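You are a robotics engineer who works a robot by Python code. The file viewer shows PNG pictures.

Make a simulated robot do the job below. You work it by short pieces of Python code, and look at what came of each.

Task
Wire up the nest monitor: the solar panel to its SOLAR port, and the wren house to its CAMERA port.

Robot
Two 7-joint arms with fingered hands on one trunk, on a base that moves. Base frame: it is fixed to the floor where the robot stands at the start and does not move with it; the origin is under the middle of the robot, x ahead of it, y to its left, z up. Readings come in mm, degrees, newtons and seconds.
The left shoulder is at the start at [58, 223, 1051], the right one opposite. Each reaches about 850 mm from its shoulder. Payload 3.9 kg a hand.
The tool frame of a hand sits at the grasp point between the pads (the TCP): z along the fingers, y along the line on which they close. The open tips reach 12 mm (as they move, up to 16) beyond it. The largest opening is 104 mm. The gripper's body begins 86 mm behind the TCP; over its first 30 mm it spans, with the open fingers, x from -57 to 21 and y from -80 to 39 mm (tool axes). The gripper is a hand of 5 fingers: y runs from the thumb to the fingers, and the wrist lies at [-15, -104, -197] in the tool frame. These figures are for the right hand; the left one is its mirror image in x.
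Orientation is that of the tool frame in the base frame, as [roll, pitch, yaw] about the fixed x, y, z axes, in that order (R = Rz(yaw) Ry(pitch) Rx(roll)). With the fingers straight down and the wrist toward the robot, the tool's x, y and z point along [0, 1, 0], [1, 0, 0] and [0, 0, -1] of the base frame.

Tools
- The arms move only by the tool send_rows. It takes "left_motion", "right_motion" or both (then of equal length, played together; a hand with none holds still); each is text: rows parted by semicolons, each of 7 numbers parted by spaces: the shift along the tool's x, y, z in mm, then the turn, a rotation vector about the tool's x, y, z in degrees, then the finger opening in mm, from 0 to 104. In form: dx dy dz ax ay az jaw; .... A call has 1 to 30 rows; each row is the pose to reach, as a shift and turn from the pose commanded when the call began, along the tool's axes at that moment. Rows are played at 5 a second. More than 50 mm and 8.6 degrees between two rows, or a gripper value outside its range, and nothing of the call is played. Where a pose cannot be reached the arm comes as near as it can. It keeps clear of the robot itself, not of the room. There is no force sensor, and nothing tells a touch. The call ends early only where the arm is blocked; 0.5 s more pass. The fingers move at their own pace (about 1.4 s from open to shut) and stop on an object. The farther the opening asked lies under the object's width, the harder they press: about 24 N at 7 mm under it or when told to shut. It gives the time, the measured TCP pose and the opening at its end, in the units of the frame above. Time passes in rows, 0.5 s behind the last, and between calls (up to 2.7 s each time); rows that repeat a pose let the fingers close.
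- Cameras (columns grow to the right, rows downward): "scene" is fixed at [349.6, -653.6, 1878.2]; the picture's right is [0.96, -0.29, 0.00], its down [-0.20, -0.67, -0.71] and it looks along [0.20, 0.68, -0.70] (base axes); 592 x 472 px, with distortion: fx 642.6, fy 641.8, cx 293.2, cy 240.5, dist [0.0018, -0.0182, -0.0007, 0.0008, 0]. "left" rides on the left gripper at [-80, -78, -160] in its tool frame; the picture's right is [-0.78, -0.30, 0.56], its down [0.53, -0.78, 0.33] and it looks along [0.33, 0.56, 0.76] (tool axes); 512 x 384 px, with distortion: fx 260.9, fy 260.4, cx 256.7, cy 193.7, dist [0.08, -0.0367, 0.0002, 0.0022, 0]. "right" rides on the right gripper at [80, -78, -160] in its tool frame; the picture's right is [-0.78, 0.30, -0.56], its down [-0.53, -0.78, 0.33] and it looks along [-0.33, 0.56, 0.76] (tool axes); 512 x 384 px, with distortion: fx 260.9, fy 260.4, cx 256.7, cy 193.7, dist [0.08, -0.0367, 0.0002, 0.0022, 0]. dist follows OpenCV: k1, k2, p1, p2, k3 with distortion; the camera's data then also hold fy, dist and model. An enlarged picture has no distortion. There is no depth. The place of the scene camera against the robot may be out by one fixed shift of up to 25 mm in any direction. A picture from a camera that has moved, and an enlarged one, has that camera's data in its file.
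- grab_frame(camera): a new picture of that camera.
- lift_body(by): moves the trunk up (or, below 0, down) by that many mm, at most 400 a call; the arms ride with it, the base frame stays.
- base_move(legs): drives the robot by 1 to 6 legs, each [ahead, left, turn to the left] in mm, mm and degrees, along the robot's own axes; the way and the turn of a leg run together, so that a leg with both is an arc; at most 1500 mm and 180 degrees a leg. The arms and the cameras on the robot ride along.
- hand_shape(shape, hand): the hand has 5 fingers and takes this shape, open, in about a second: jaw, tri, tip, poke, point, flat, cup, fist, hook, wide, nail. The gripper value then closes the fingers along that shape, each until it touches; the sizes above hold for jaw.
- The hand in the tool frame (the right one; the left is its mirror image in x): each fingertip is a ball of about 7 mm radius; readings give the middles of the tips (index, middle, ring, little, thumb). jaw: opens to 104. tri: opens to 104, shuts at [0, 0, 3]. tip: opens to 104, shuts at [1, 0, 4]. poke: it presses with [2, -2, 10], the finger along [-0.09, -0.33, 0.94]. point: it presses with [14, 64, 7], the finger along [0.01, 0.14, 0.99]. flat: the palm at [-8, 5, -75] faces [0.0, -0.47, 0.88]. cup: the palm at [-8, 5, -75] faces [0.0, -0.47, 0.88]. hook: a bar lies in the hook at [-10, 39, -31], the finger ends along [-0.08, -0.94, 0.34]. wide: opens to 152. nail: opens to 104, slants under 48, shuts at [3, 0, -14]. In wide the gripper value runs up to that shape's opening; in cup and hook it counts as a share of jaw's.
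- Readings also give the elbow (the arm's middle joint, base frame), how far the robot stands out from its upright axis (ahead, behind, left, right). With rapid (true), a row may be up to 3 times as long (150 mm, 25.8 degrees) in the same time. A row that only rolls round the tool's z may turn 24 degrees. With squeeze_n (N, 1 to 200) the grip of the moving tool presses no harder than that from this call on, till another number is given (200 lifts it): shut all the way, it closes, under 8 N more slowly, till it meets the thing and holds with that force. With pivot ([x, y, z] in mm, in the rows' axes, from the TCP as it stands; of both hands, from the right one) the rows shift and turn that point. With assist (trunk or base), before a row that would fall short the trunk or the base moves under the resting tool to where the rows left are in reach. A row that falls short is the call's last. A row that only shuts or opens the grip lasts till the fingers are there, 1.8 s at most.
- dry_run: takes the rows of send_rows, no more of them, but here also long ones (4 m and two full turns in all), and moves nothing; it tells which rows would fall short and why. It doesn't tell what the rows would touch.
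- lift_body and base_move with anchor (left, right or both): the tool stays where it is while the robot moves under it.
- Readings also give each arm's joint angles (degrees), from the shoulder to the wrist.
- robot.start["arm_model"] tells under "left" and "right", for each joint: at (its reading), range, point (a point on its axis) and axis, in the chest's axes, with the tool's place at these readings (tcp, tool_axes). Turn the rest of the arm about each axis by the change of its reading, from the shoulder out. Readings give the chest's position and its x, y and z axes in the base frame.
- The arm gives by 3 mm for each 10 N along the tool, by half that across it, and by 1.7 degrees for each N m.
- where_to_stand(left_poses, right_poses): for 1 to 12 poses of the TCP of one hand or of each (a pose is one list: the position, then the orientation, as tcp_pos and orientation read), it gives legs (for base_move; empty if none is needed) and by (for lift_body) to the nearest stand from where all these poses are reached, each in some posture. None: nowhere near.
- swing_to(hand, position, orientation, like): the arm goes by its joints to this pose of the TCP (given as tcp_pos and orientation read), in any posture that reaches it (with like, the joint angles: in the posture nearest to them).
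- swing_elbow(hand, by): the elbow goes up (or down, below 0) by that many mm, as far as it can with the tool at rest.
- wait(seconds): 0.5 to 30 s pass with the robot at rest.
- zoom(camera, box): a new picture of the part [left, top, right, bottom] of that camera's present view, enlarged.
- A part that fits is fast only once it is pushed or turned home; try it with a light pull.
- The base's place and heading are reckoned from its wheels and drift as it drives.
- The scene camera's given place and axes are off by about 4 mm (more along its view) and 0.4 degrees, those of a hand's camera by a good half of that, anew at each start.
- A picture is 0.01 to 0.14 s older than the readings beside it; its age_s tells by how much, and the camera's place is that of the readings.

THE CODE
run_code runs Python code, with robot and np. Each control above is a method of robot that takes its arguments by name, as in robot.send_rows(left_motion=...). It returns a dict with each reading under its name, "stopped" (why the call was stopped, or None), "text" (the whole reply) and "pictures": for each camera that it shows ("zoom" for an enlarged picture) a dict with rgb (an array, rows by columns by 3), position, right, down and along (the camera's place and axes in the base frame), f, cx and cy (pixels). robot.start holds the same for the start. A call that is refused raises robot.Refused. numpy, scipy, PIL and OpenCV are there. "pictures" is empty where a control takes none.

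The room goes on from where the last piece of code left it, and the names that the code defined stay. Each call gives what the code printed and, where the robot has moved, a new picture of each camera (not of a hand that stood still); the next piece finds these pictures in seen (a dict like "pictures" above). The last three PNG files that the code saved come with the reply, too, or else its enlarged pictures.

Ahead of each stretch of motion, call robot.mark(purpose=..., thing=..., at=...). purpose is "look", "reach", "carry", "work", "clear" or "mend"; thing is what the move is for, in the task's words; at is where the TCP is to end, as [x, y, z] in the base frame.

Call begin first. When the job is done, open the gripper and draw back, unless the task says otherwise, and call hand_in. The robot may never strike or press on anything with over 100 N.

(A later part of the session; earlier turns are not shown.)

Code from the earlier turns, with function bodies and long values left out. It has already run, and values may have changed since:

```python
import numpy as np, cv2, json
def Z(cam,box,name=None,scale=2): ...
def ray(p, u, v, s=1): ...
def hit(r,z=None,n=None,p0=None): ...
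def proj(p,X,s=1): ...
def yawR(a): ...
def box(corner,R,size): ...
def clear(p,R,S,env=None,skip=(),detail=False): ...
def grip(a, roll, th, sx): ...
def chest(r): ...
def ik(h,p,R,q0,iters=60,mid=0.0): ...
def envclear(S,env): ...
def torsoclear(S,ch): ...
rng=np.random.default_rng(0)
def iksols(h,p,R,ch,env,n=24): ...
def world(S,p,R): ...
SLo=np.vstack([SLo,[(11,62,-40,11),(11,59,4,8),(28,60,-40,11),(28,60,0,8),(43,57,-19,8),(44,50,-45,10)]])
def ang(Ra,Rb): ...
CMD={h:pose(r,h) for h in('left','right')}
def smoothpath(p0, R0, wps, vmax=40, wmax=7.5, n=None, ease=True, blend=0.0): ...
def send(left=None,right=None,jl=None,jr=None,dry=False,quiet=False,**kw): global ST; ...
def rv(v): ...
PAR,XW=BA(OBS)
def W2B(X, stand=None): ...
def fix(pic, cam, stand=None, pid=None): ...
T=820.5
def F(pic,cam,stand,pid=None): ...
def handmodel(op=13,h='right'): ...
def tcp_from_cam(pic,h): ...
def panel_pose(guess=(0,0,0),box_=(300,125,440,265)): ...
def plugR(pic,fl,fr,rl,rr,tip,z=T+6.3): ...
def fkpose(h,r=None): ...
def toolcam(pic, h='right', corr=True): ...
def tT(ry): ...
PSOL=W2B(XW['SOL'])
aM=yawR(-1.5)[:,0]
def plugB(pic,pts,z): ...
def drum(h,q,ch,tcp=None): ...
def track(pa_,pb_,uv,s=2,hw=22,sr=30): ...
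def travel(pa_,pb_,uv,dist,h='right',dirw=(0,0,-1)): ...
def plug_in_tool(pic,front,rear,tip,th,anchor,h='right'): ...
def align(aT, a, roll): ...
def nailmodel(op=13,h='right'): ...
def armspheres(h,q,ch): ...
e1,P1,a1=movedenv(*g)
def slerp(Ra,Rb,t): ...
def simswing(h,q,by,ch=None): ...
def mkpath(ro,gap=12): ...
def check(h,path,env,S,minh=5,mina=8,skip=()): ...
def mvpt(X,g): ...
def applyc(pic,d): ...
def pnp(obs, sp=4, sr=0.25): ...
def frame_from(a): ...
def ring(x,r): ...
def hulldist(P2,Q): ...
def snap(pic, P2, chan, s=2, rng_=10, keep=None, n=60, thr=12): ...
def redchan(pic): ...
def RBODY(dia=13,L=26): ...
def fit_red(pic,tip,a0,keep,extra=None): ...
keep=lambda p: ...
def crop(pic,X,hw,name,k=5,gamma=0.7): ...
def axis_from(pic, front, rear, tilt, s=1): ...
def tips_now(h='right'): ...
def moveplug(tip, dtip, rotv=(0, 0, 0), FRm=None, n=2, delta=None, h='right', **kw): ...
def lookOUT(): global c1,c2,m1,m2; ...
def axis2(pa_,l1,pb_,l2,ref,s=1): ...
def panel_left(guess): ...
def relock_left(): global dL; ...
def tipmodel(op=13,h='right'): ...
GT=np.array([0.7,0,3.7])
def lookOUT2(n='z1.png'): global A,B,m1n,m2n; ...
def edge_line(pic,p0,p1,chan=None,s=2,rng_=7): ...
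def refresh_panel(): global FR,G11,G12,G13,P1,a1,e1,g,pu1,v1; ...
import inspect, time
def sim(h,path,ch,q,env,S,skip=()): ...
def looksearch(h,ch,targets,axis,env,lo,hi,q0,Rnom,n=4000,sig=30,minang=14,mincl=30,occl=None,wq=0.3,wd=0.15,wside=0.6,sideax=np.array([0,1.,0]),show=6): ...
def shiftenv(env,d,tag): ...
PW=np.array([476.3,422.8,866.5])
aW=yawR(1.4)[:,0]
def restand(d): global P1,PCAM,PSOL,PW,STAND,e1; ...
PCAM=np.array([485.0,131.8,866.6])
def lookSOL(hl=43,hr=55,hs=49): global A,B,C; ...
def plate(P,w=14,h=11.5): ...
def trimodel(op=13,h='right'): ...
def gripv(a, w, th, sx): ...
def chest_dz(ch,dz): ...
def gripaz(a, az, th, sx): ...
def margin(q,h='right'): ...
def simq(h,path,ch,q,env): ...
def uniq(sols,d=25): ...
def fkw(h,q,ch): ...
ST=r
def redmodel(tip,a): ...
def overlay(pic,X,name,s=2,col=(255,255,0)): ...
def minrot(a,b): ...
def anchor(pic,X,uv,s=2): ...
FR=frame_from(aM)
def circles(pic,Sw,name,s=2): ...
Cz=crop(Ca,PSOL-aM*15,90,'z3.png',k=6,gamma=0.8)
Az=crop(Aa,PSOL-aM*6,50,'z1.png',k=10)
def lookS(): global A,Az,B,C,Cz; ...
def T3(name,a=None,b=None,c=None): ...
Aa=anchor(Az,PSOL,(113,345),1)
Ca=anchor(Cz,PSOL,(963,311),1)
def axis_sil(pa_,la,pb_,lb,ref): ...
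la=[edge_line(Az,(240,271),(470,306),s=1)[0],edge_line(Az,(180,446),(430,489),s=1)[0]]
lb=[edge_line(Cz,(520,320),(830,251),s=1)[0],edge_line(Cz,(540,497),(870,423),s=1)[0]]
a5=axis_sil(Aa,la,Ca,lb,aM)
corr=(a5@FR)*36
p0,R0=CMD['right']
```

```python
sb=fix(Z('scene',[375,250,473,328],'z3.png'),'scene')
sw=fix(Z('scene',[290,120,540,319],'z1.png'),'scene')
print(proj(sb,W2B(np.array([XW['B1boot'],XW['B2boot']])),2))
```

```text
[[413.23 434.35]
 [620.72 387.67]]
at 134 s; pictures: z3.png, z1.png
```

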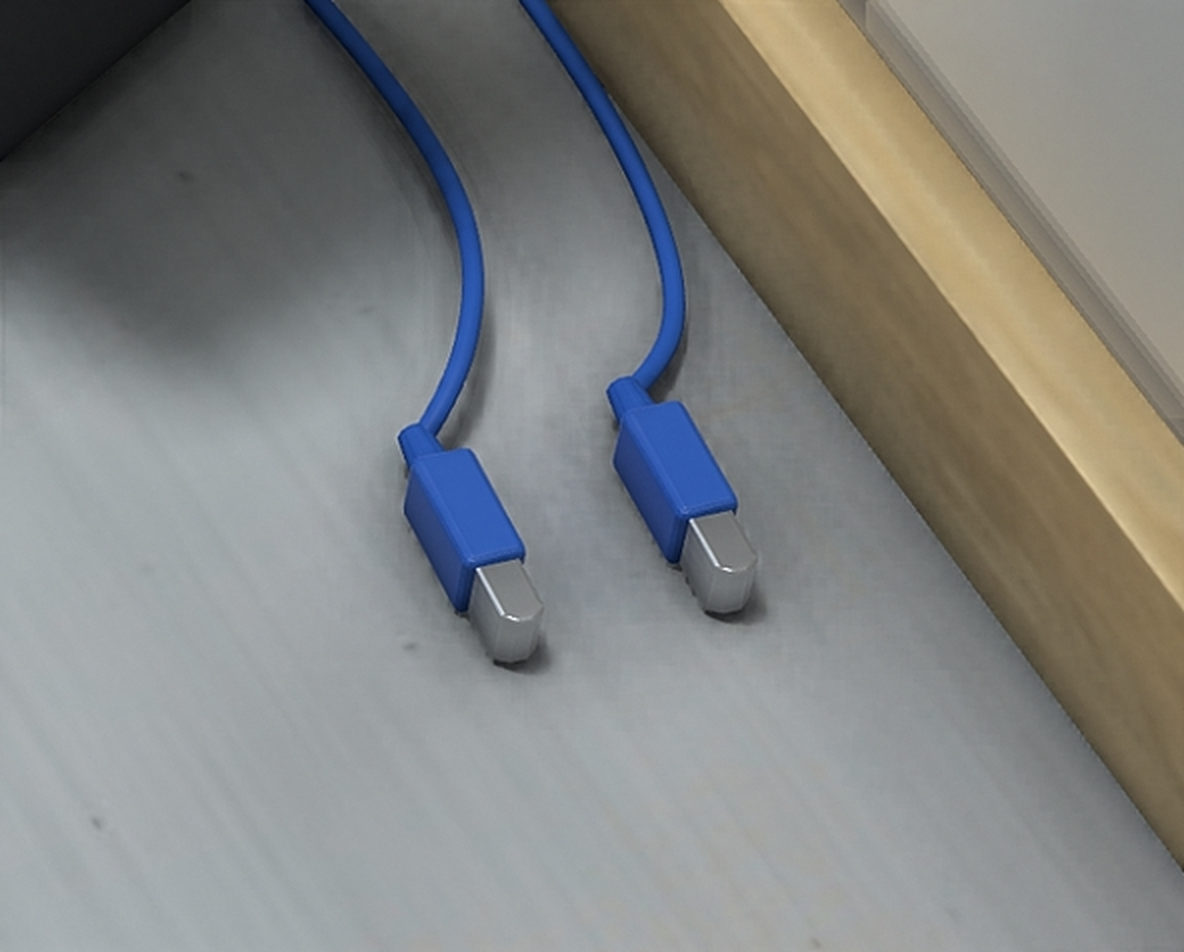

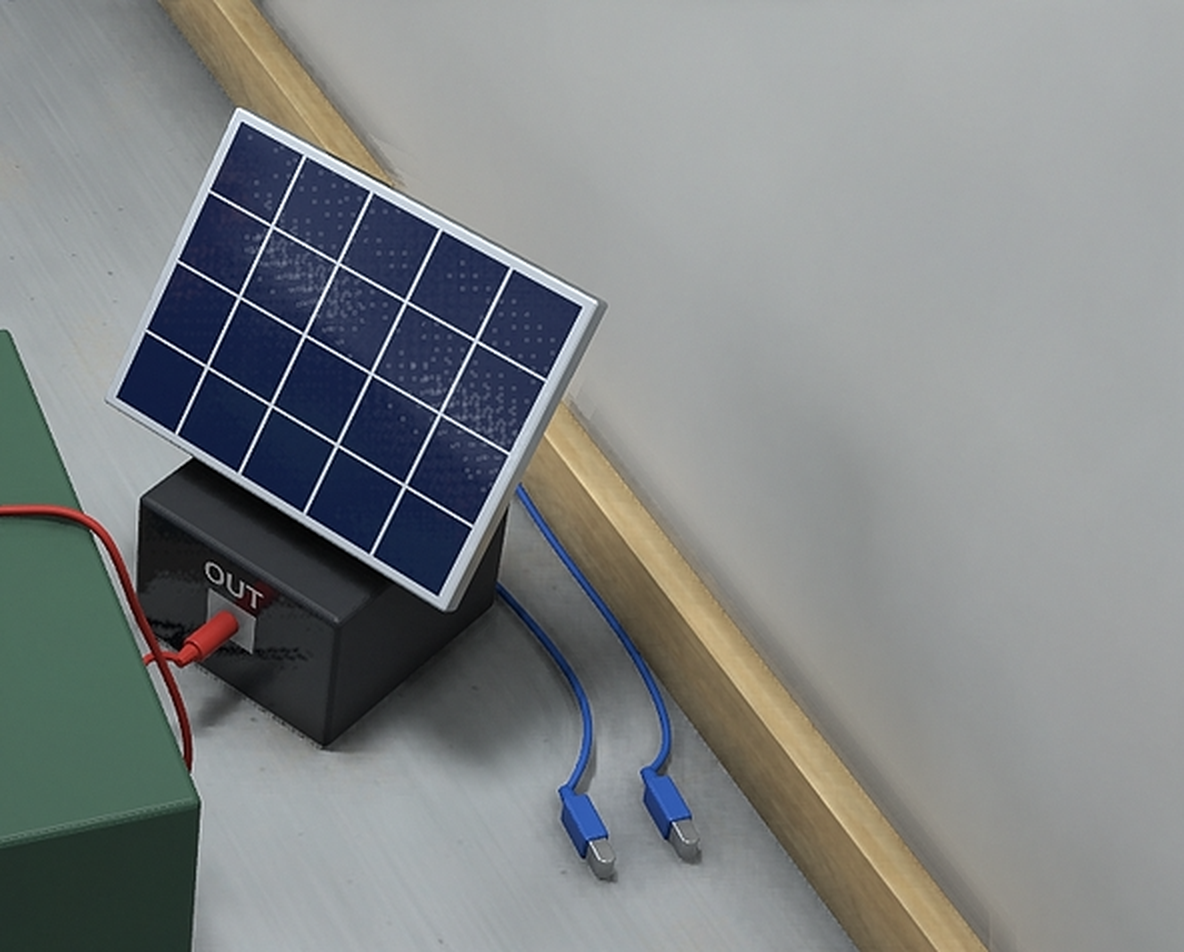

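```python
def bluetop(pic,pts,z=T+16,s=2):
    P=np.array([hit(ray(pic,*u,s),z) for u in pts]); b=(P[0]+P[1])/2; f=(P[2]+P[3])/2; a=(f-b)/np.linalg.norm(f-b)
    print('front',f,'len',np.linalg.norm(f-b).round(1),'w',np.linalg.norm(P[0]-P[1]).round(1),np.linalg.norm(P[2]-P[3]).round(1),'yaw',np.degrees(np.arctan2(a[1],a[0])).round(1)); f[2]=T+8; return f,a
fB1,aB1=bluetop(sb,[(412,457),(470,448),(526,553),(467,564)])
fB2,aB2=bluetop(sb,[(624,409),(682,402),(738,503),(679,514)])
print('bottom',hit(ray(sb,458,612,2),T),hit(ray(sb,405,510,2),T), 'metal',hit(ray(sb,522,618,2),T+14))
def bluebox(f,a):
    Fm=frame_from(a); return dict(c=f-a*12.5,R=Fm,h=np.array([12.5,5.3,8]))
eB=dict(e1); eB['B1']=bluebox(fB1,aB1); eB['B2']=bluebox(fB2,aB2)
for nm,f,a in (('B1',fB1,aB1),('B2',fB2,aB2)):
  for th in (-20,-12,-5,0,8):
    row=[]
    for roll in (-10,0,8,15,22):
        R=grip(a,roll,th,-1); p=f-a*14+[0,0,2]-R@GT
        c=clear(p,R,tipmodel(22),eB,skip=(nm,'table')); row.append('%d: %.0f %s %s|'%(roll,c[0],c[1],np.array(c[2]).astype(int).tolist()))
    print(nm,th,*row)
print(grip(aB2,15,-12,-1).round(2))
```

```text
front [821.54 102.37 836.5 ] len 25.1 w 10.6 10.8 yaw -91.6
front [861.61 102.24 836.5 ] len 24.6 w 10.6 10.9 yaw -92.1
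bottom [817.66 104.87 820.5 ] [818.26 129.06 820.5 ] metal [821.18  90.3  834.5 ]
B1 -20 -10: -2 B2 [2, 27, -9]| 0: 2 B2 [2, 27, -9]| 8: 6 B2 [2, 23, -5]| 15: 9 B2 [2, 23, -5]| 22: 2 monitor [-15, -104, -197]|
B1 -12 -10: -1 B2 [2, 27, -9]| 0: 3 B2 [2, 27, -9]| 8: 6 B2 [2, 23, -5]| 15: 9 B2 [2, 23, -5]| 22: -2 monitor [-15, -104, -197]|
B1 -5 -10: -1 B2 [2, 27, -9]| 0: 3 B2 [2, 27, -9]| 8: 6 B2 [2, 23, -5]| 15: 9 B2 [2, 23, -5]| 22: -4 monitor [-15, -104, -197]|
B1 0 -10: -1 B2 [2, 27, -9]| 0: 3 B2 [2, 27, -9]| 8: 6 B2 [2, 23, -5]| 15: 9 B2 [2, 23, -5]| 22: -5 monitor [-15, -104, -197]|
B1 8 -10: -1 B2 [2, 27, -9]| 0: 3 B2 [2, 27, -9]| 8: 6 B2 [2, 23, -5]| 15: 9 B2 [2, 23, -5]| 22: -5 monitor [-15, -104, -197]|
B2 -20 -10: -5 rail [4, 34, -34]| 0: 0 rail [4, 34, -34]| 8: 4 B1 [0, -23, -16]| 15: 1 B1 [0, -23, -16]| 22: -2 B1 [0, -23, -16]|
B2 -12 -10: -6 rail [4, 34, -34]| 0: -0 rail [4, 34, -34]| 8: 5 B1 [0, -21, -10]| 15: 2 B1 [0, -23, -16]| 22: -2 B1 [0, -23, -16]|
B2 -5 -10: -7 rail [4, 34, -34]| 0: -1 rail [4, 34, -34]| 8: 5 B1 [0, -21, -10]| 15: 2 B1 [0, -23, -16]| 22: -1 B1 [0, -23, -16]|
B2 0 -10: -15 panel [83, -86, -168]| 0: -1 rail [4, 34, -34]| 8: 5 rail [4, 34, -34]| 15: 2 B1 [0, -23, -16]| 22: -1 B1 [0, -23, -16]|
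B2 8 -10: -24 panel [83, -86, -168]| 0: -18 panel [83, -86, -168]| 8: -11 panel [83, -86, -168]| 15: -7 panel [83, -86, -168]| 22: -6 panel [83, -86, -168]|
[[-0.02  0.97  0.26]
 [ 0.98 -0.04  0.2 ]
 [ 0.2   0.26 -0.94]]
at 134 s; pictures: none, as the robot has not moved
```

```python
chB=chest(ST); qB=np.array(ST['right_joint angles']); p0,R0=CMD['right']; baseB=np.array(ST['robot x, y, heading'][:2]); ST22=tipmodel(22)
eB['red']=box((440,195,855),np.eye(3),(50,55,175))
RP1=grip(aB1,8,-12,-1); pP1=fB1-aB1*14+[0,0,2]-RP1@GT
RP2=grip(aB2,12,-12,-1); pP2=fB2-aB2*14+[0,0,2]-RP2@GT
aS1=yawR(-40)[:,0]; cS1=np.array([535,-80,T+10]); aS2=yawR(-22)[:,0]; cS2=np.array([735,-65,T+10])
RS1=grip(aS1,0,-12,-1); pS1=cS1-RS1@GT; RS2=grip(aS2,0,-12,-1); pS2=cS2-RS2@GT
up=np.array([0,0,1.])
for bA in ((230,100),(200,60),(230,40),(180,100)):
    d=np.r_[np.array(bA)-baseB,0]; chA=(chB[0]+d,chB[1])
    Rmid=grip([1,0,0],20,40,-1); ptr=np.array([790,40,1075.])-d
    w=[(p0+[-45,0,3],R0),(np.array([385,150,930.]),gripaz(np.array([0,0,-1.]),15,35,1)),(np.array([420,130,1040.]),slerp(gripaz(np.array([0,0,-1.]),15,35,1),RP1,0.65)),(ptr,RP1)]
    pr=smoothpath(p0,R0,w,vmax=40,blend=1.0); q,dd=sim('right',pr[3:],chB,qB,eB,ST22); print(bA,len(pr),'out',dd)
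    q,dd=sim('right',smoothpath(ptr+d,RP1,[(pP1+up*60,RP1),(pP1,RP1)]),chA,q,eB,ST22,skip=('B1','table')); print('  B1',dd)
    q,dd=sim('right',smoothpath(pP1,RP1,[(pP1+up*30,RP1),(np.array([780,-10,870.]),RP1),(np.array([650,-75,870.]),RS1),(pS1+up*30,RS1),(pS1,RS1)],blend=1),chA,q,eB,ST22,skip=('B1','table')); print('  S1',dd)
    q,dd=sim('right',smoothpath(pS1,RS1,[(pS1+up*50,RS1),(np.array([680,-65,890.]),RS1),(np.array([800,0,890.]),RP2),(pP2+up*40,RP2),(pP2,RP2)],blend=1),chA,q,eB,ST22,skip=('B1','B2','table')); print('  B2',dd)
    q,dd=sim('right',smoothpath(pP2,RP2,[(pP2+up*30,RP2),(np.array([810,-10,870.]),RP2),(pS2+up*30,RS2),(pS2,RS2)],blend=1),chA,q,eB,ST22,skip=('B1','B2','table')); print('  S2',dd)
    qS2=q
```

```text
(230, 100) 30 out {'ok': False, 'hand': (24.9, 'red', 0), 'arm': (93.8, 'monitor', 26), 'm': 0, 'torso': 52.1, 'q': [49.0, -11.0, 10.0, 102.0, -164.0, 101.0, 172.0], 'elb': [265.0, 76.0, 964.0]}
  B1 {'ok': False, 'hand': (6.4, 'B2', 7), 'arm': (14.4, 'monitor', 7), 'm': 0, 'torso': -2.9, 'q': [29.0, -14.0, 1.0, 80.0, -164.0, 59.0, 172.0], 'elb': [411.0, -45.0, 894.0]}
  S1 {'ok': False, 'hand': (16.3, 'B2', 0), 'arm': (16.9, 'monitor', 0), 'm': 0, 'torso': -1.2, 'q': [2.0, 6.0, 13.0, 129.0, -132.0, 111.0, 148.0], 'elb': [269.0, -162.0, 845.0]}
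  B2 {'ok': False, 'hand': (8.9, 'rail', 17), 'arm': (11.2, 'monitor', 17), 'm': 0, 'torso': 8.5, 'q': [34.0, -13.0, 1.0, 70.0, -164.0, 50.0, 172.0], 'elb': [438.0, -49.0, 911.0]}
  S2 {'ok': False, 'hand': (12.1, 'rail', 0), 'arm': (14.0, 'monitor', 0), 'm': 0, 'torso': 11.4, 'q': [39.0, 11.0, -3.0, 76.0, -129.0, 103.0, 129.0], 'elb': [462.0, -181.0, 926.0]}
(200, 60) 30 out {'ok': False, 'hand': (22.0, 'monitor', 22), 'arm': (76.3, 'monitor', 26), 'm': 0, 'torso': 52.2, 'q': [53.0, -12.0, 7.0, 91.0, -164.0, 94.0, 172.0], 'elb': [276.0, 85.0, 981.0]}
  B1 {'ok': False, 'hand': (6.4, 'B2', 7), 'arm': (27.6, 'monitor', 7), 'm': 0, 'torso': 19.3, 'q': [37.0, -15.0, 0.0, 64.0, -164.0, 51.0, 172.0], 'elb': [418.0, -75.0, 922.0]}
  S1 {'ok': False, 'hand': (16.3, 'B2', 0), 'arm': (30.5, 'monitor', 0), 'm': 0, 'torso': 9.8, 'q': [7.0, 4.0, 5.0, 125.0, -138.0, 108.0, 151.0], 'elb': [266.0, -188.0, 846.0]}
  B2 {'ok': False, 'hand': (8.9, 'rail', 17), 'arm': (25.6, 'monitor', 17), 'm': 0, 'torso': 17.4, 'q': [45.0, -15.0, 0.0, 49.0, -164.0, 41.0, 172.0], 'elb': [452.0, -76.0, 953.0]}
  S2 {'ok': False, 'hand': (12.1, 'rail', 0), 'arm': (28.5, 'monitor', 0), 'm': 0, 'torso': 20.8, 'q': [45.0, 6.0, -6.0, 67.0, -132.0, 99.0, 129.0], 'elb': [456.0, -196.0, 944.0]}
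(230, 40) 30 out {'ok': False, 'hand': (16.1, 'red', 23), 'arm': (86.5, 'monitor', 26), 'm': 0, 'torso': 47.4, 'q': [48.0, -15.0, 7.0, 99.0, -164.0, 96.0, 172.0], 'elb': [258.0, 100.0, 964.0]}
  B1 {'ok': False, 'hand': (6.4, 'B2', 7), 'arm': (37.8, 'monitor', 7), 'm': 0, 'torso': -4.9, 'q': [31.0, -17.0, -1.0, 72.0, -164.0, 53.0, 172.0], 'elb': [419.0, -85.0, 905.0]}
  S1 {'ok': False, 'hand': (16.3, 'B2', 0), 'arm': (32.5, 'table', 3), 'm': 0, 'torso': -11.9, 'q': [2.0, 2.0, 2.0, 131.0, -140.0, 108.0, 153.0], 'elb': [268.0, -196.0, 843.0]}
  B2 {'ok': False, 'hand': (8.9, 'rail', 17), 'arm': (27.7, 'teal', 6), 'm': 0, 'torso': -3.2, 'q': [38.0, -17.0, -1.0, 60.0, -164.0, 44.0, 172.0], 'elb': [450.0, -87.0, 927.0]}
  S2 {'ok': False, 'hand': (12.1, 'rail', 0), 'arm': (27.2, 'teal', 9), 'm': 0, 'torso': -0.6, 'q': [39.0, 5.0, -6.0, 77.0, -133.0, 101.0, 133.0], 'elb': [464.0, -208.0, 922.0]}
(180, 100) 30 out {'ok': False, 'hand': (18.9, 'monitor', 22), 'arm': (75.8, 'monitor', 26), 'm': 0, 'torso': 55.2, 'q': [56.0, -9.0, 9.0, 88.0, -164.0, 94.0, 172.0], 'elb': [289.0, 65.0, 993.0]}
  B1 {'ok': False, 'hand': (6.4, 'B2', 7), 'arm': (10.9, 'monitor', 7), 'm': 0, 'torso': 34.6, 'q': [40.0, -13.0, 2.0, 62.0, -164.0, 53.0, 172.0], 'elb': [413.0, -51.0, 930.0]}
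  S1 {'ok': False, 'hand': (16.3, 'B2', 0), 'arm': (13.8, 'monitor', 0), 'm': 0, 'torso': 29.2, 'q': [10.0, 7.0, 10.0, 120.0, -134.0, 109.0, 147.0], 'elb': [264.0, -166.0, 852.0]}
  B2 {'ok': False, 'hand': (8.9, 'rail', 17), 'arm': (8.3, 'monitor', 17), 'm': 0, 'torso': 36.2, 'q': [48.0, -12.0, 1.0, 47.0, -164.0, 42.0, 172.0], 'elb': [446.0, -53.0, 963.0]}
  S2 {'ok': False, 'hand': (12.1, 'rail', 0), 'arm': (11.0, 'monitor', 0), 'm': 0, 'torso': 39.4, 'q': [49.0, 9.0, -4.0, 58.0, -132.0, 99.0, 123.0], 'elb': [452.0, -172.0, 964.0]}
at 134 s; pictures: none, as the robot has not moved
```

```python
bA=(215,80); d=np.r_[np.array(bA)-baseB,0]; chA=(chB[0]+d,chB[1])
for nm,p,R,ch in (('P1',pP1,RP1,chA),('S1',pS1,RS1,chA),('P2',pP2,RP2,chA),('S2',pS2,RS2,chA),('trav',np.array([790,40,1075.]),RP1,chA)):
    print(nm)
    for s in uniq(iksols('right',p,R,ch,e1,n=40)): print('   ',s['q'].round(),s['marg'],s['env'],s['torso'],s['elbow'].round())
print(qB)
```

```text
P1
    [  87.   10. -113.   75. -141.   48.  -78.] 22.7 (16.7, 'monitor') 150.8 [ 560. -180. 1134.]
S1
    [  6.  39. -12. 127.  62. -80.  -9.] 16.8 (120.2, 'teal') 180.0 [ 271. -345.  916.]
    [ 26.  63. -45. 127.  69. -53.   4.] 16.8 (131.8, 'bricks') 191.2 [ 315. -427. 1030.]
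    [   3.   15.    3.  127. -128.  102.  157.] 13.5 (98.1, 'teal') 104.8 [ 262. -229.  855.]
    [  96.   65. -127.  127. -112.   24. -159.] 13.5 (131.6, 'bricks') 191.4 [ 388. -432. 1169.]
    [   4.    8.    7.  127.   47. -108.  -29.] 7.4 (93.5, 'teal') 72.7 [ 265. -189.  847.]
P2
    [ 74.  10. -92.  66.  28. -50.  86.] 32.5 (24.5, 'monitor') 141.2 [ 546. -176. 1067.]
    [  91.    4. -125.   66.   40.  -39.  109.] 22.2 (31.5, 'monitor') 137.8 [ 564. -145. 1154.]
S2
    [ 65.  37. -69.  72. 102. -64. -42.] 50.9 (78.3, 'bricks') 204.3 [ 482. -324. 1052.]
    [ 77.  39. -91.  72. -63.  54. 134.] 37.6 (78.3, 'bricks') 212.8 [ 495. -331. 1099.]
    [ 52.  30. -43.  72.  83. -78. -41.] 36.8 (67.4, 'bricks') 177.6 [ 468. -293.  994.]
    [ 54.  32. -48.  72. -93.  75. 139.] 32.7 (71.5, 'bricks') 183.9 [ 470. -300. 1004.]
    [ 43.  16. -16.  72.  61. -95. -46.] 20.4 (48.1, 'bricks') 127.9 [ 459. -226.  945.]
    [ 102.   29. -139.   72.  -10.   39.  107.] 7.6 (78.3, 'bricks') 194.6 [ 528. -288. 1204.]
trav
    [ 90.  28. -73.  97.  52. -79.  72.] 35.9 (185.7, 'monitor') 191.2 [ 535. -276. 1166.]
    [  80.   24.  -59.   97. -136.   87. -115.] 28.1 (173.4, 'monitor') 181.7 [ 539. -257. 1117.]
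    [ 71.  17. -46.  97.  34. -94.  56.] 20.7 (146.2, 'bricks') 162.2 [ 537. -224. 1069.]
    [  58.   -3.  -20.   97.    9. -104.   31.] 10.9 (70.9, 'monitor') 97.5 [ 517. -116. 1002.]
[  89.4   12.2 -125.   117.1 -158.    84.5  131.7]
at 134 s; pictures: none, as the robot has not moved
```

```python
t0=time.time()
pathA=smoothpath(pP1,RP1,[(pP1+up*30,RP1),(np.array([780,-10,870.]),RP1),(np.array([650,-75,870.]),RS1),(pS1+up*30,RS1),(pS1,RS1)],blend=1,vmax=50)
pathB=smoothpath(pS1,RS1,[(pS1+up*50,RS1),(np.array([680,-65,890.]),RS1),(np.array([800,0,890.]),RP2),(pP2+up*40,RP2),(pP2,RP2)],blend=1,vmax=50)
pathC=smoothpath(pP2,RP2,[(pP2+up*30,RP2),(np.array([810,-10,870.]),RP2),(pS2+up*30,RS2),(pS2,RS2)],blend=1,vmax=50)
for bA,dz in (((244,101),0),((215,60),0),((200,20),0),((215,60),60),((170,-20),0),((200,20),60)):
    d=np.r_[np.array(bA)-baseB,dz]; chA=(chB[0]+d,chB[1]); print(bA,dz)
    for s in uniq(iksols('right',pP1,RP1,chA,e1,n=30),d=18):
        o=simq('right',pathA+pathB+pathC,chA,s['q'],e1)
        if o: print('   ',s['q'].round(),'->',o[0].round(),round(o[1]),o[2:])
print(time.time()-t0)
```

```text
(244, 101) 0
    [ 71.  19. -89.  85.  26. -61.  87.] -> [  82.   45. -101.   80.  124.  -49.  -47.] 10 (18.7, 156.2)
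    [  91.   14. -118.   85.   35.  -49.  110.] -> [  85.   44. -106.   80.  127.  -47.  -49.] 0 (28.1, 158.3)
(215, 60) 0
(200, 20) 0
(215, 60) 60
(170, -20) 0
(200, 20) 60
3.2510857582092285
at 134 s; pictures: none, as the robot has not moved
```

```python
aS1=yawR(-25)[:,0]; cS1=np.array([690,-70,T+10]); aS2=yawR(-25)[:,0]; cS2=np.array([780,-55,T+10])
RS1=grip(aS1,0,-12,-1); pS1=cS1-RS1@GT; RS2=grip(aS2,0,-12,-1); pS2=cS2-RS2@GT
for th in (45,50,54,58,62,66):
    row=[]
    for roll in (0,-6,-12):
        for a,c in ((aS1,cS1),(aS2,cS2)):
            R=grip(a,roll,th,-1); cc=clear(c-[0,0,1]-R@GT,R,ST22[np.linalg.norm(ST22[:,:3],axis=1)>35],e1); row.append('%d:%.0f%s%s'%(roll,cc[0],cc[1][0],np.array(cc[2]).astype(int).tolist()))
    R=grip(aM,90,th,-1); c1_=clear(PCAM-aM*16-R@GT,R,tipmodel(11),eB); R=grip(aW,90,th,-1); c2_=clear(PW-aW*16-R@GT,R,tipmodel(11),eB)
    print(th,*row[::2],'| ins',c1_,c2_)
pathA=smoothpath(pP1,RP1,[(pP1+up*30,RP1),(np.array([790,10,865.]),RP1),(pS1+up*25,RS1),(pS1,RS1)],blend=1,vmax=50)
pathB=smoothpath(pS1,RS1,[(pS1+up*40,RS1),(np.array([810,10,880.]),RP2),(pP2+up*40,RP2),(pP2,RP2)],blend=1,vmax=50)
pathC=smoothpath(pP2,RP2,[(pP2+up*30,RP2),(np.array([830,10,865.]),RP2),(pS2+up*25,RS2),(pS2,RS2)],blend=1,vmax=50)
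for bA,dz in (((244,101),0),((215,60),0),((200,20),0),((215,60),60),((170,-20),0),((200,20),60)):
    d=np.r_[np.array(bA)-baseB,dz]; chA=(chB[0]+d,chB[1]); print(bA,dz)
    for s in uniq(iksols('right',pP1,RP1,chA,e1,n=30),d=15):
        o=simq('right',pathA+pathB+pathC,chA,s['q'],e1)
        print('   ',s['q'].round(),'->',o and (o[0].round(),round(o[1]),o[2:]))
```

```text
45 0:19t[3, 32, -26] -6:15t[3, 32, -26] -12:12t[3, 32, -26] | ins (1.4, 'monitor', [-45.0, 15.0, -33.0]) (0.6, 'wren', [-45.0, 15.0, -33.0])
50 0:17t[3, 32, -26] -6:13t[3, 32, -26] -12:10t[3, 32, -26] | ins (6.5, 'monitor', [-45.0, 15.0, -33.0]) (5.7, 'wren', [-45.0, 15.0, -33.0])
54 0:15t[3, 32, -26] -6:12t[3, 32, -26] -12:8t[3, 32, -26] | ins (9.2, 'monitor', [1.0, 11.0, 5.0]) (8.5, 'wren', [1.0, 11.0, 5.0])
58 0:8t[83, -86, -168] -6:10t[3, 32, -26] -12:6t[3, 32, -26] | ins (9.2, 'monitor', [1.0, 11.0, 5.0]) (8.4, 'wren', [1.0, 11.0, 5.0])
62 0:-5t[83, -86, -168] -6:4t[83, -86, -168] -12:4t[3, 32, -26] | ins (9.1, 'monitor', [1.0, 11.0, 5.0]) (8.4, 'wren', [1.0, 11.0, 5.0])
66 0:-18t[83, -86, -168] -6:-9t[83, -86, -168] -12:-0t[83, -86, -168] | ins (9.1, 'monitor', [1.0, 11.0, 5.0]) (8.3, 'wren', [1.0, 11.0, 5.0])
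(244, 101) 0
    [ 69.  19. -87.  85.  26. -61.  86.] -> (array([ 79.,  38., -95.,  68., 122., -53., -47.]), 39, (17.9, 155.4))
    [  91.   14. -119.   85.   35.  -49.  110.] -> (array([  83.,   38., -103.,   68.,  128.,  -50.,  -50.]), 2, (29.1, 158.7))
    [  82.   17. -105.   85. -148.   55.  -81.] -> None
(215, 60) 0
    [  83.    8. -108.   73.   37.  -51.   98.] -> (array([ 82.,  29., -99.,  58., 127., -52., -49.]), 10, (21.2, 136.6))
(200, 20) 0
(215, 60) 60
(170, -20) 0
(200, 20) 60
at 134 s; pictures: none, as the robot has not moved
```

```python
bA=(241,96); d=np.r_[np.array(bA)-baseB,0]; chA=(chB[0]+d,chB[1])
qP1,_=ik('right',chA[1].T@(pP1-chA[0]),chA[1].T@RP1,[76,17,-96,85,29,-57,94]); print(qP1.round(),simq('right',pathA+pathB+pathC,chA,qP1,e1))
ptrA=np.array([790,60,1070.]); qtr,dd=sim('right',smoothpath(pP1,RP1,[(pP1+up*60,RP1),(ptrA,RP1)]),chA,qP1,e1,ST22,skip=('table',)); print(dd)
eL_=dict(eB); SLw=world(SLo,*CMD['left']); SO=tipmodel(104)
def jpath(q0,q1,ch,S,env,n=24,verbose=False):
    wh=(1e9,);wa=(1e9,);wt=1e9;wl=1e9; P=[]
    for i,t in enumerate(np.linspace(0,1,n)):
        q=q0+(q1-q0)*t; p,R=fkw('right',q,ch); A_=armspheres('right',q,ch)[0]; P.append(p)
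        c=clear(p,R,S,env); ca=envclear(A_,env); W=world(S,p,R)
        if c[0]<wh[0]: wh=c[:2]+(i,)
        if ca[0]<wa[0]: wa=ca+(i,)
        wt=min(wt,torsoclear(W,ch),torsoclear(A_[2:],ch)); wl=min(wl,(np.linalg.norm(W[:,None,:3]-SLw[None,:,:3],axis=2)-W[:,None,3]-SLw[None,:,3]).min())
        if verbose and i%3==0: print('   ',p.round(),R[:,2].round(1),R[:,1].round(1))
    P=np.array(P); v=(P[-1]-P[0])/np.linalg.norm(P[-1]-P[0]); dev=np.linalg.norm(np.cross(P-P[0],v),axis=1).max()
    return dict(hand=wh,arm=wa,torso=wt,left=round(wl),dev=round(dev),sink=round(min(P[0,2],P[-1,2])-P[:,2].min()))
for ret in ([-60,0,3],[-70,-40,30],[-70,-60,100],[-60,-100,150]):
    q0,dd=sim('right',smoothpath(p0,R0,[(p0+[-45,0,3],R0),(p0+ret,R0)]),chB,qB,eB,ST22)
    print(ret,dd['q'],dd['m'],jpath(q0,qtr,chB,trimodel(30),eB,verbose=ret[1]==0))
```

```text
[ 76.  18. -97.  84.  29. -58.  93.] (array([  83.13,   36.69, -102.13,   67.12,  128.01,  -50.06,  -49.23]), 15.924871609969387, 21.3, 156.2)
{'ok': True, 'hand': (37.2, 'monitor', 0), 'arm': (21.0, 'monitor', 0), 'm': 40, 'torso': 164.8, 'q': [99.0, 30.0, -85.0, 103.0, 56.0, -75.0, 81.0], 'elb': [553.0, -274.0, 1206.0]}
    [394. 202. 872.] [ 1.  -0.  -0.1] [-0.   0.1 -1. ]
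    [339. 213. 811.] [ 0.8 -0.  -0.6] [-0.6  0.1 -0.8]
    [269. 264. 814.] [ 0.5  0.1 -0.9] [-0.8  0.4 -0.4]
    [244. 346. 886.] [ 0.2  0.4 -0.9] [-0.8  0.6  0.1]
    [299. 412. 994.] [ 0.1  0.6 -0.8] [-0.4  0.7  0.5]
    [ 414.  416. 1083.] [ 0.3  0.7 -0.6] [0.1 0.7 0.8]
    [ 524.  352. 1115.] [ 0.5  0.6 -0.7] [0.6 0.4 0.7]
    [ 566.  259. 1093.] [ 0.4  0.3 -0.9] [0.9 0.1 0.4]
[-60, 0, 3] [87.0, 10.0, -126.0, 126.0, -160.0, 95.0, 137.0] 4 {'hand': (-5.3, 'wren', 17), 'arm': (78.5, 'red', 13), 'torso': 52.5, 'left': 69, 'dev': 261, 'sink': 69}
[-70, -40, 30] [91.0, 17.0, -127.0, 135.0, -160.0, 96.0, 137.0] 4 {'hand': (0.3, 'wren', 17), 'arm': (91.3, 'red', 13), 'torso': 41.2, 'left': 76, 'dev': 268, 'sink': 76}
[-70, -60, 100] [101.0, 23.0, -121.0, 144.0, -151.0, 96.0, 133.0] 0 {'hand': (32.1, 'wren', 17), 'arm': (123.8, 'red', 14), 'torso': 38.0, 'left': 77, 'dev': 276, 'sink': 84}
[-60, -100, 150] [108.0, 34.0, -115.0, 144.0, -142.0, 89.0, 122.0] 0 {'hand': (36.3, 'monitor', 23), 'arm': (145.2, 'red', 14), 'torso': 65.1, 'left': 95, 'dev': 270, 'sink': 75}
at 134 s; pictures: none, as the robot has not moved
```

```python
def trace(path,ch,q,every=2):
    for i,(p,R) in enumerate(path):
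        q,ok=ik('right',ch[1].T@(p-ch[0]),ch[1].T@R,q)
        if i%every==0 or not ok or i==len(path)-1: print('  ',i,p.round(),q.round(),ok,envclear(armspheres('right',q,ch)[0],e1))
    return q
q=trace(pathA+pathB+pathC,chA,np.array([84,17,-108,85,-148,54,-79.]),3)
```

```text
0 [820. 110. 853.] [  86.   17. -107.   87. -145.   55.  -80.] True (25.1, 'monitor')
   3 [784.   9. 865.] [  89.   37. -110.  103. -146.   48.  -85.] True (48.4, 'monitor')
   6 [753. -21. 863.] [  98.   43. -122.  104. -130.   26. -112.] True (106.3, 'monitor')
   9 [721. -46. 861.] [  91.   51. -111.  102.  -90.   28. -172.] False (104.8, 'bricks')
   10 [710. -55. 860.] [ 113.   52. -137.  105.  -86.   20. -172.] False (124.9, 'bricks')
   11 [700. -63. 857.] [ 121.   52. -147.  108.  -89.   18. -172.] False (135.0, 'bricks')
   12 [692. -70. 849.] [ 107.   39. -147.   95. -164.  -21. -100.] False (51.6, 'bricks')
   13 [691. -71. 834.] [ 105.   38. -147.   93. -164.  -21. -101.] False (40.4, 'bricks')
   14 [692. -70. 856.] [ 107.   39. -147.   95. -164.  -21. -100.] False (56.8, 'bricks')
   15 [700. -65. 871.] [ 110.   39. -147.   98. -164.  -17.  -96.] False (73.9, 'bricks')
   16 [712. -57. 875.] [ 114.   39. -147.   99. -164.  -14.  -66.] False (103.0, 'bricks')
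   17 [724. -49. 876.] [ 115.   38. -147.  100. -164.   -9.  -59.] False (107.5, 'bricks')
   18 [736. -40. 876.] [ 115.   37. -147.  102. -164.   -1.  -53.] False (105.9, 'bricks')
   21 [773. -15. 878.] [ 108.   36. -134.  104. -148.   24.  -82.] True (98.6, 'monitor')
   24 [813.  21. 879.] [ 100.   29. -124.   99. -150.   45.  -68.] True (44.8, 'monitor')
   27 [861. 115. 850.] [  93.   10. -121.   77. -144.   45.  -69.] True (45.7, 'monitor')
   30 [849.  73. 863.] [  96.   18. -122.   86. -146.   45.  -68.] True (51.8, 'monitor')
   33 [822.  -1. 864.] [ 101.   31. -128.   94. -148.   31.  -77.] True (87.6, 'monitor')
   36 [806. -22. 862.] [ 111.   27. -147.   89. -100.    0. -130.] False (103.5, 'bricks')
   37 [801. -29. 861.] [ 110.   28. -147.   85. -164.   -9.  -72.] False (95.2, 'bricks')
   38 [796. -36. 861.] [ 110.   28. -147.   82. -164.  -17.  -64.] False (101.3, 'bricks')
   39 [791. -43. 860.] [ 107.   28. -147.   78. -164.  -24.  -83.] False (82.2, 'bricks')
   40 [786. -50. 858.] [ 105.   28. -147.   74. -164.  -32.  -88.] False (74.6, 'bricks')
   41 [782. -55. 849.] [ 102.   27. -147.   69. -164.  -38.  -91.] False (62.6, 'bricks')
   42 [781. -56. 834.] [ 100.   26. -147.   67. -164.  -38.  -92.] False (50.0, 'bricks')
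at 134 s; pictures: none, as the robot has not moved
```

```python
t0=time.time()
pret=p0+[-50,0,3]; q0,dd=sim('right',[(pret,R0)],chB,qB,eB,ST22); ptr=ptrA-d; print(q0.round(),ptr)
S30=tipmodel(30)
def simfull(path,ch,q,env,S):
    wm=1e9;wh=1e9;wa=1e9;wt=1e9;step=0;qs=[]
    for i,(p,R) in enumerate(path):
        q2,ok=ik('right',ch[1].T@(p-ch[0]),ch[1].T@R,q,20)
        if not ok: return None
        step=max(step,np.abs(q2-q).max()); q=q2; qs.append(q)
        if i>1: wm=min(wm,margin(q))
    for i in range(0,len(path),2):
        A_=armspheres('right',qs[i],ch)[0]; W=world(S,*path[i]); wh=min(wh,envclear(W,env)[0]); wa=min(wa,envclear(A_,env)[0]); wt=min(wt,torsoclear(A_[2:],ch),torsoclear(W,ch))
    return qs,wm,wh,wa,wt,step
RES=[]
while time.time()-t0<50:
    qa=np.array([rng.uniform(50,95),rng.uniform(35,65),rng.uniform(-110,-65),rng.uniform(100,125),rng.uniform(-110,-30),rng.uniform(25,60),rng.uniform(60,130)])
    qb=np.array([rng.uniform(50,95),rng.uniform(35,65),rng.uniform(-100,-60),rng.uniform(100,120),rng.uniform(-50,40),rng.uniform(-45,-10),rng.uniform(40,120)])
    Ra=fkw('right',qa,chB)[1]; Rb=fkw('right',qb,chB)[1]
    pa_=np.array([rng.uniform(385,415),rng.uniform(130,260),rng.uniform(900,1050)]); pb_=np.array([rng.uniform(410,500),rng.uniform(130,260),rng.uniform(1070,1120)])
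    tot=ang(R0,Ra)+ang(Ra,Rb)+ang(Rb,RP1)
    if tot>235: continue
    pr=smoothpath(pret,R0,[(pa_,Ra),(pb_,Rb),(ptr,RP1)],vmax=45,wmax=8,blend=0,ease=False)
    o=simfull(pr,chB,q0,eB,S30)
    if o and o[0][-1][5]<0 and o[0][-1][6]>0: RES.append((tot+4*max(0,o[5]-12)+3*max(0,25-o[2])+3*max(0,8-o[1]),round(tot),o[0][-1].round(),round(o[1]),o[2:5],round(o[5]),(pa_,Ra,pb_,Rb)))
RES.sort(key=lambda t:t[0]); print(len(RES))
for r_ in RES[:8]: print(round(r_[0]),*r_[1:-1],r_[-1][0].round(),r_[-1][2].round())
dd=robot.dry_run(right_motion='0 0 -10 0 0 0 30'); print(dd.keys())
```

```text
[  87.   10. -126.  124. -159.   93.  136.] [ 544.1  203.8 1070. ]
148
257 235 [110.  30. -99. 103.  62. -66.  87.] 13 (18.7, 106.6, 73.0) 13 [ 412.  153. 1013.] [ 465.  198. 1100.]
278 232 [ 136.   18. -134.  103.   75.  -39.  100.] 0 (25.2, 138.3, 67.4) 18 [ 391.  183. 1046.] [ 494.  134. 1088.]
279 229 [ 121.   27. -113.  103.   67.  -56.   92.] 7 (15.9, 124.7, 71.0) 17 [406. 190. 966.] [ 432.  194. 1084.]
284 230 [ 138.   17. -136.  103.   76.  -37.  101.] 8 (21.9, 98.4, 72.3) 23 [388. 189. 933.] [ 445.  135. 1104.]
284 231 [ 113.   30. -103.  103.   63.  -63.   89.] 12 (10.8, 108.1, 72.5) 15 [403. 143. 956.] [ 464.  203. 1097.]
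287 233 [ 129.   23. -124.  103.   71.  -48.   96.] 6 (13.9, 123.5, 69.4) 16 [393. 166. 938.] [ 474.  148. 1092.]
290 231 [ 141.   13. -141.  103.   78.  -32.  103.] 6 (21.6, 142.5, 70.6) 23 [ 387.  146. 1020.] [ 464.  226. 1100.]
293 229 [ 141.   13. -141.  103.   78.  -32.  104.] 6 (16.2, 122.0, 71.9) 20 [410. 132. 984.] [ 451.  206. 1113.]
dict_keys(['stopped', 'text', 'every row is in reach', 'right fingertips at the last pose, as now bent (base frame)', 'pictures'])
at 134 s; pictures: scene
```

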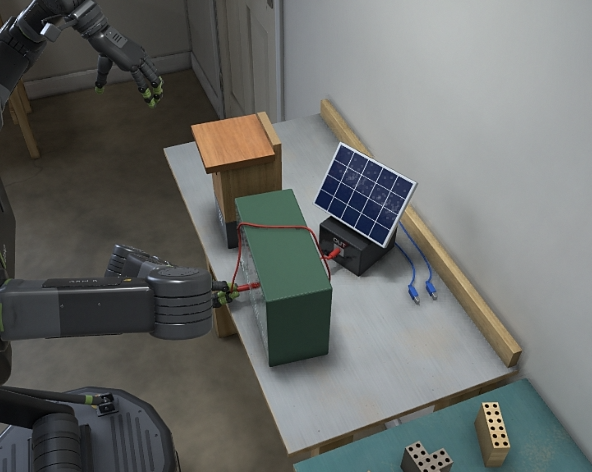

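```python
t0=time.time()
def evalw(w):
    pa_,Ra,pb_,Rb=w
    pr=smoothpath(pret,R0,[(pa_,Ra),(pb_,Rb),(ptr,RP1)],vmax=45,wmax=8.2,blend=0.8,ease=False)
    o=simfull(pr,chB,q0,eB,S30)
    if not(o and o[0][-1][5]<0 and o[0][-1][6]>0): return 1e9,None,None
    return len(pr)*6+4*max(0,o[5]-12)+3*max(0,28-o[2])+3*max(0,12-o[1])+1.5*abs(o[0][-1][2]+85),o,pr
bw=RES[0][-1]; bs,bo,bp=evalw(bw)
while time.time()-t0<40:
    w=(bw[0]+rng.normal(0,12,3),rv(rng.normal(0,4,3))@bw[1],bw[2]+rng.normal(0,12,3),rv(rng.normal(0,4,3))@bw[3])
    s_,o,pr=evalw(w)
    if s_<bs: bs,bo,bp,bw=s_,o,pr,w
print(bs,len(bp),bo[1:],bw[0],bw[2])
for (p,R),q in list(zip(bp,bo[0]))[::2]: print(p.round(),R[:,2].round(1),R[:,1].round(1),q.round(),round((np.linalg.norm(world(S30,p,R)[:,None,:3]-SLw[None,:,:3],axis=2)).min()))
for k in range(6):
    qs=simswing('right',q0,rng.uniform(-40,40),chB); o=simfull([(p+rng.normal(0,1,3),rv(rng.normal(0,0.5,3))@R) for p,R in bp],chB,qs,eB,S30); print(o and (o[0][-1].round(),round(o[1]),round(o[5])))
```

```text
191.2029828750177 30 (12.586030880954638, 25.2, 89.4, 72.0, np.float64(12.597513458042087)) [ 376.64  181.36 1004.86] [ 459.17  165.97 1128.81]
[402. 200. 881.] [ 1.  -0.  -0.2] [-0.1  0.2 -1. ] [  89.   15. -121.  127. -155.   87.  136.] 341
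[398. 197. 900.] [ 0.9 -0.  -0.4] [-0.3  0.4 -0.9] [  92.   25. -113.  131. -144.   74.  135.] 328
[394. 195. 919.] [ 0.8  0.  -0.5] [-0.5  0.6 -0.7] [  95.   35. -107.  131. -130.   60.  131.] 317
[390. 192. 938.] [ 0.7  0.1 -0.7] [-0.6  0.7 -0.5] [  96.   43. -104.  129. -111.   47.  122.] 309
[386. 189. 956.] [ 0.6  0.3 -0.8] [-0.6  0.8 -0.2] [  96.   50. -100.  124.  -86.   40.  108.] 312
[383. 186. 975.] [ 0.4  0.4 -0.8] [-0.6  0.8  0.1] [ 90.  54. -94. 119. -62.  39.  93.] 320
[379. 183. 994.] [ 0.3  0.5 -0.8] [-0.5  0.8  0.4] [ 82.  57. -86. 115. -43.  42.  83.] 327
[ 385.  180. 1017.] [ 0.2  0.7 -0.7] [-0.3  0.8  0.6] [ 75.  60. -81. 113. -30.  40.  80.] 325
[ 405.  176. 1048.] [ 0.3  0.7 -0.7] [-0.1  0.7  0.7] [ 71.  63. -76. 117. -21.  28.  82.] 322
[ 426.  172. 1079.] [ 0.4  0.7 -0.6] [0.1 0.6 0.8] [ 66.  65. -71. 121. -13.  14.  83.] 325
[ 447.  168. 1110.] [ 0.5  0.7 -0.5] [0.3 0.4 0.9] [ 61.  64. -63. 126.  -7.  -3.  86.] 335
[ 468.  170. 1123.] [ 0.5  0.6 -0.6] [0.5 0.3 0.8] [ 70.  62. -69. 130.   2. -23.  88.] 343
[ 489.  179. 1108.] [ 0.5  0.5 -0.7] [0.7 0.2 0.7] [ 85.  55. -80. 128.  21. -41.  83.] 345
[ 511.  189. 1093.] [ 0.4  0.4 -0.8] [0.9 0.2 0.5] [ 92.  46. -83. 122.  37. -57.  82.] 317
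[ 533.  199. 1078.] [ 0.2  0.3 -0.9] [1.  0.  0.2] [ 97.  36. -84. 110.  50. -70.  82.] 278
(array([ 97.,  30., -82., 103.,  54., -78.,  80.]), 12, 14)
(array([100.,  31., -87., 104.,  56., -73.,  82.]), 13, 14)
(array([105.,  30., -92., 103.,  59., -71.,  84.]), 13, 14)
(array([ 95.,  30., -80., 103.,  54., -78.,  80.]), 12, 14)
(array([ 93.,  30., -78., 103.,  53., -79.,  77.]), 13, 19)
(array([100.,  31., -86., 104.,  56., -75.,  83.]), 12, 15)
at 134 s; pictures: none, as the robot has not moved
```

```python
robot.mark(purpose='clear',thing='red plug in the SOLAR port',at=[390,192,938])
p0,R0=CMD['right']
rel=[(p0-aM*1.5,R0),(p0-aM*1.5,R0),(p0-aM*1.5,R0),(p0-aM*2,R0),(p0+[-8,0,0],R0),(p0+[-22,0,1],R0),(p0+[-38,0,2],R0),(pret,R0)]
pr=rel+bp[:8]
if check('right',pr,e1,trimodel(28)): send(right=pr,jr=[0,12,22,28]+[28]*12,squeeze_n=22)
lookS()
```

```text
check right True n 16 ik True hand (11.1, 'table', [-10.0, 32.0, -18.0], 0) arm (129.8, 'monitor', 0) margin 5 torso 62.4 q_end [  96.   47. -102.  127.  -99.   43.  116.] elbow [ 256. -205. 1184.]
right t 138.7 pos [390.7 190.5 946.4] err [ 2.39  0.28 -0.56] ang err [ 0.26  0.02 -0.24] open 26.3 q [94.7, 46.6, -100.0, 126.7, -99.9, 44.0, 116.1] elbow [258.5, -207.9, 1175.4]
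["right joints allow a turn about the tool's z of: [90.0, -190.0]"]
at 139 s; pictures: scene, right, z2.png, z1.png, z3.png
```

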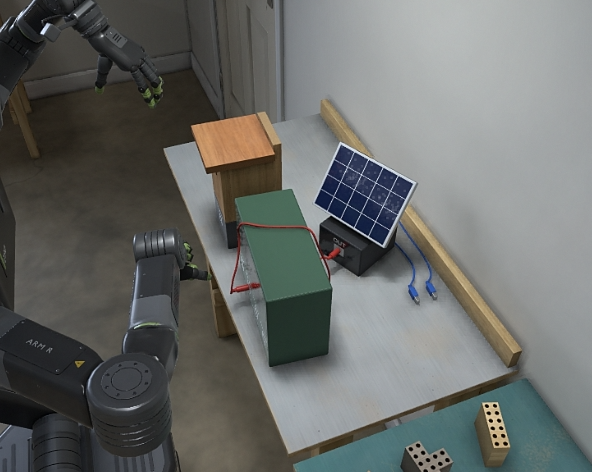

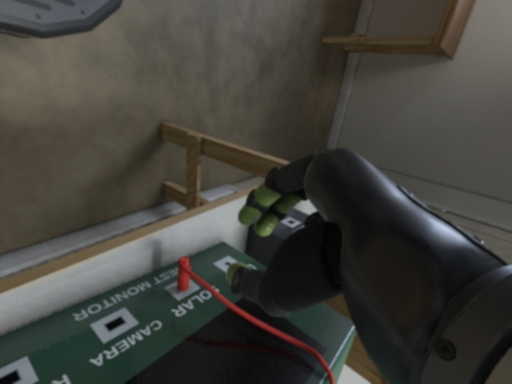

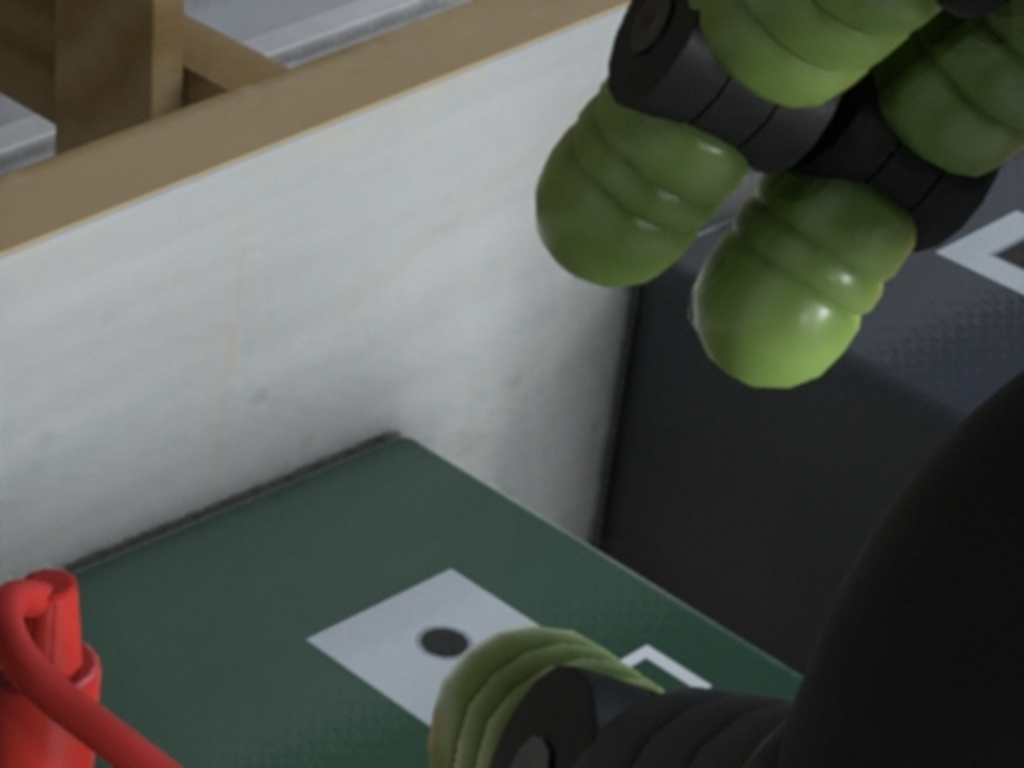

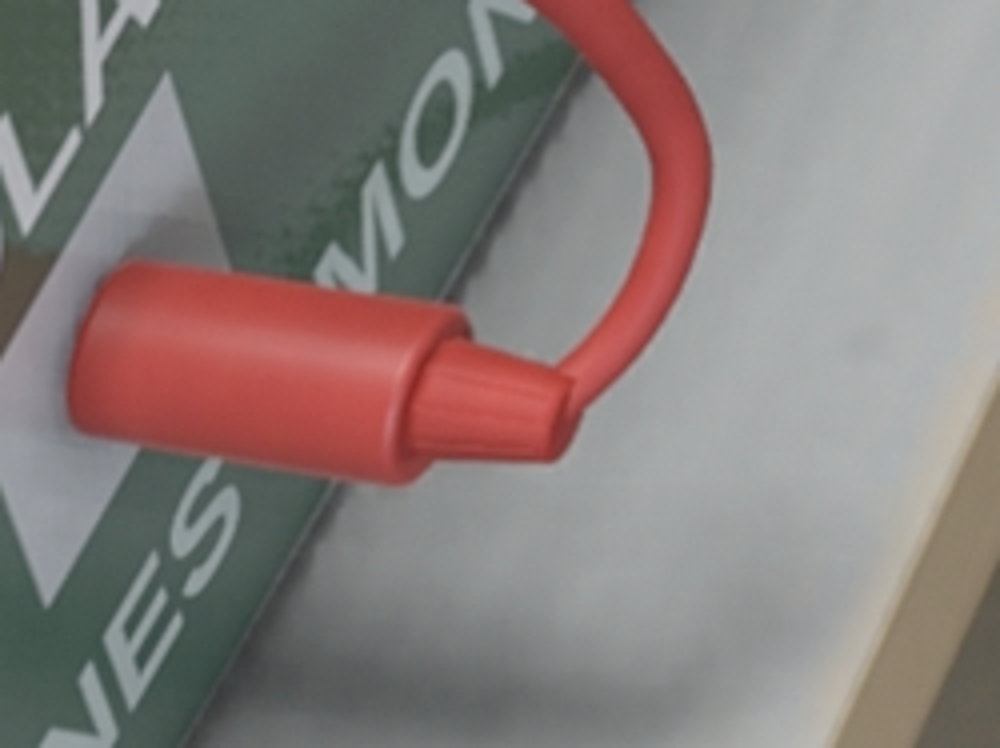

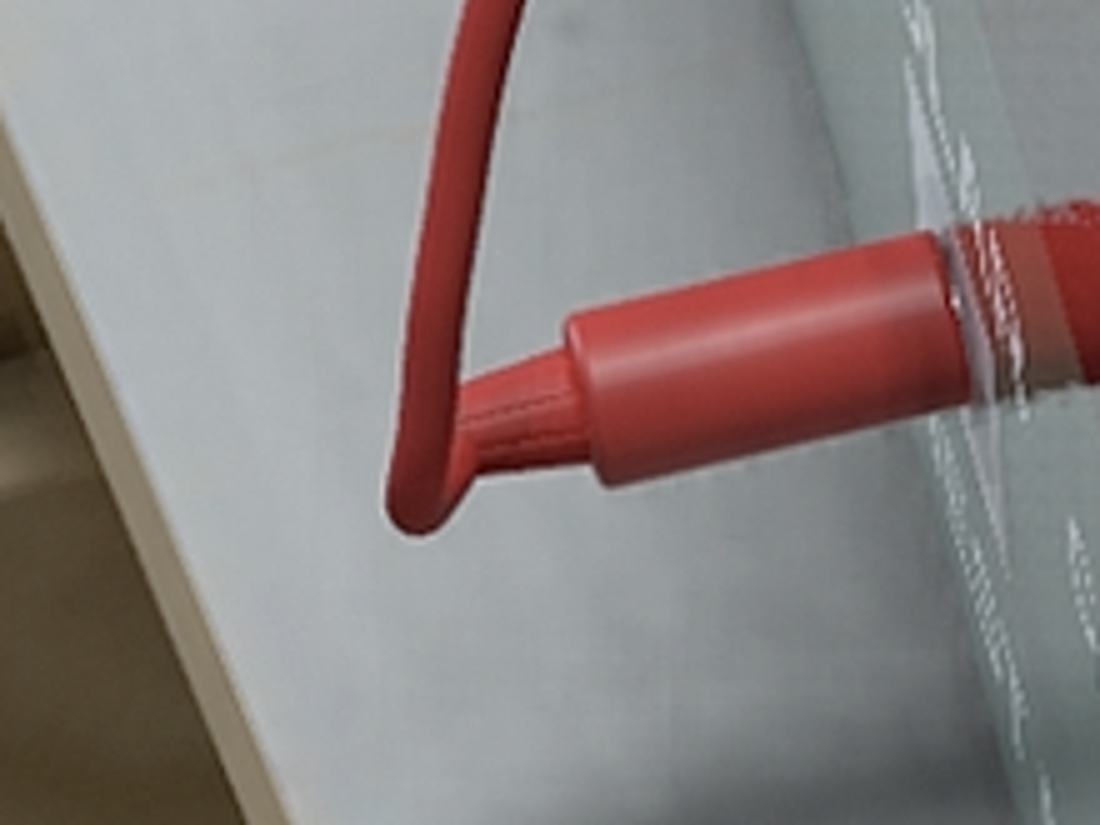

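```python
robot.mark(purpose='reach',thing='first plug of the blue camera cable',at=pP1.round().tolist())
pr=bp[8:]
if check('right',pr,eB,trimodel(28),minh=15):
    send(right=pr,jr=28)
print(ST['right_joint angles'], clear(*CMD['right'],tipmodel(104),eB))
```

```text
check right True n 22 ik True hand (34.7, 'red', [-9.0, 19.0, 4.0], 8) arm (87.0, 'monitor', 5) margin 14 torso 179.9 q_end [101.  30. -88. 103.  57. -73.  82.] elbow [ 306. -131. 1215.]
right t 143.5 pos [ 544.1  204.  1070.8] err [0.  0.2 0.8] ang err [ 0.12  0.07 -0.31] open 26.3 q [100.4, 30.4, -86.2, 103.2, 56.9, -74.7, 82.5] elbow [309.4, -132.2, 1209.5]
["right joints allow a turn about the tool's z of: [140.0, -160.0]"]
[100.4, 30.4, -86.2, 103.2, 56.9, -74.7, 82.5] (22.3, 'red', [0.0, -60.0, 2.0])
at 144 s; pictures: scene, right
```

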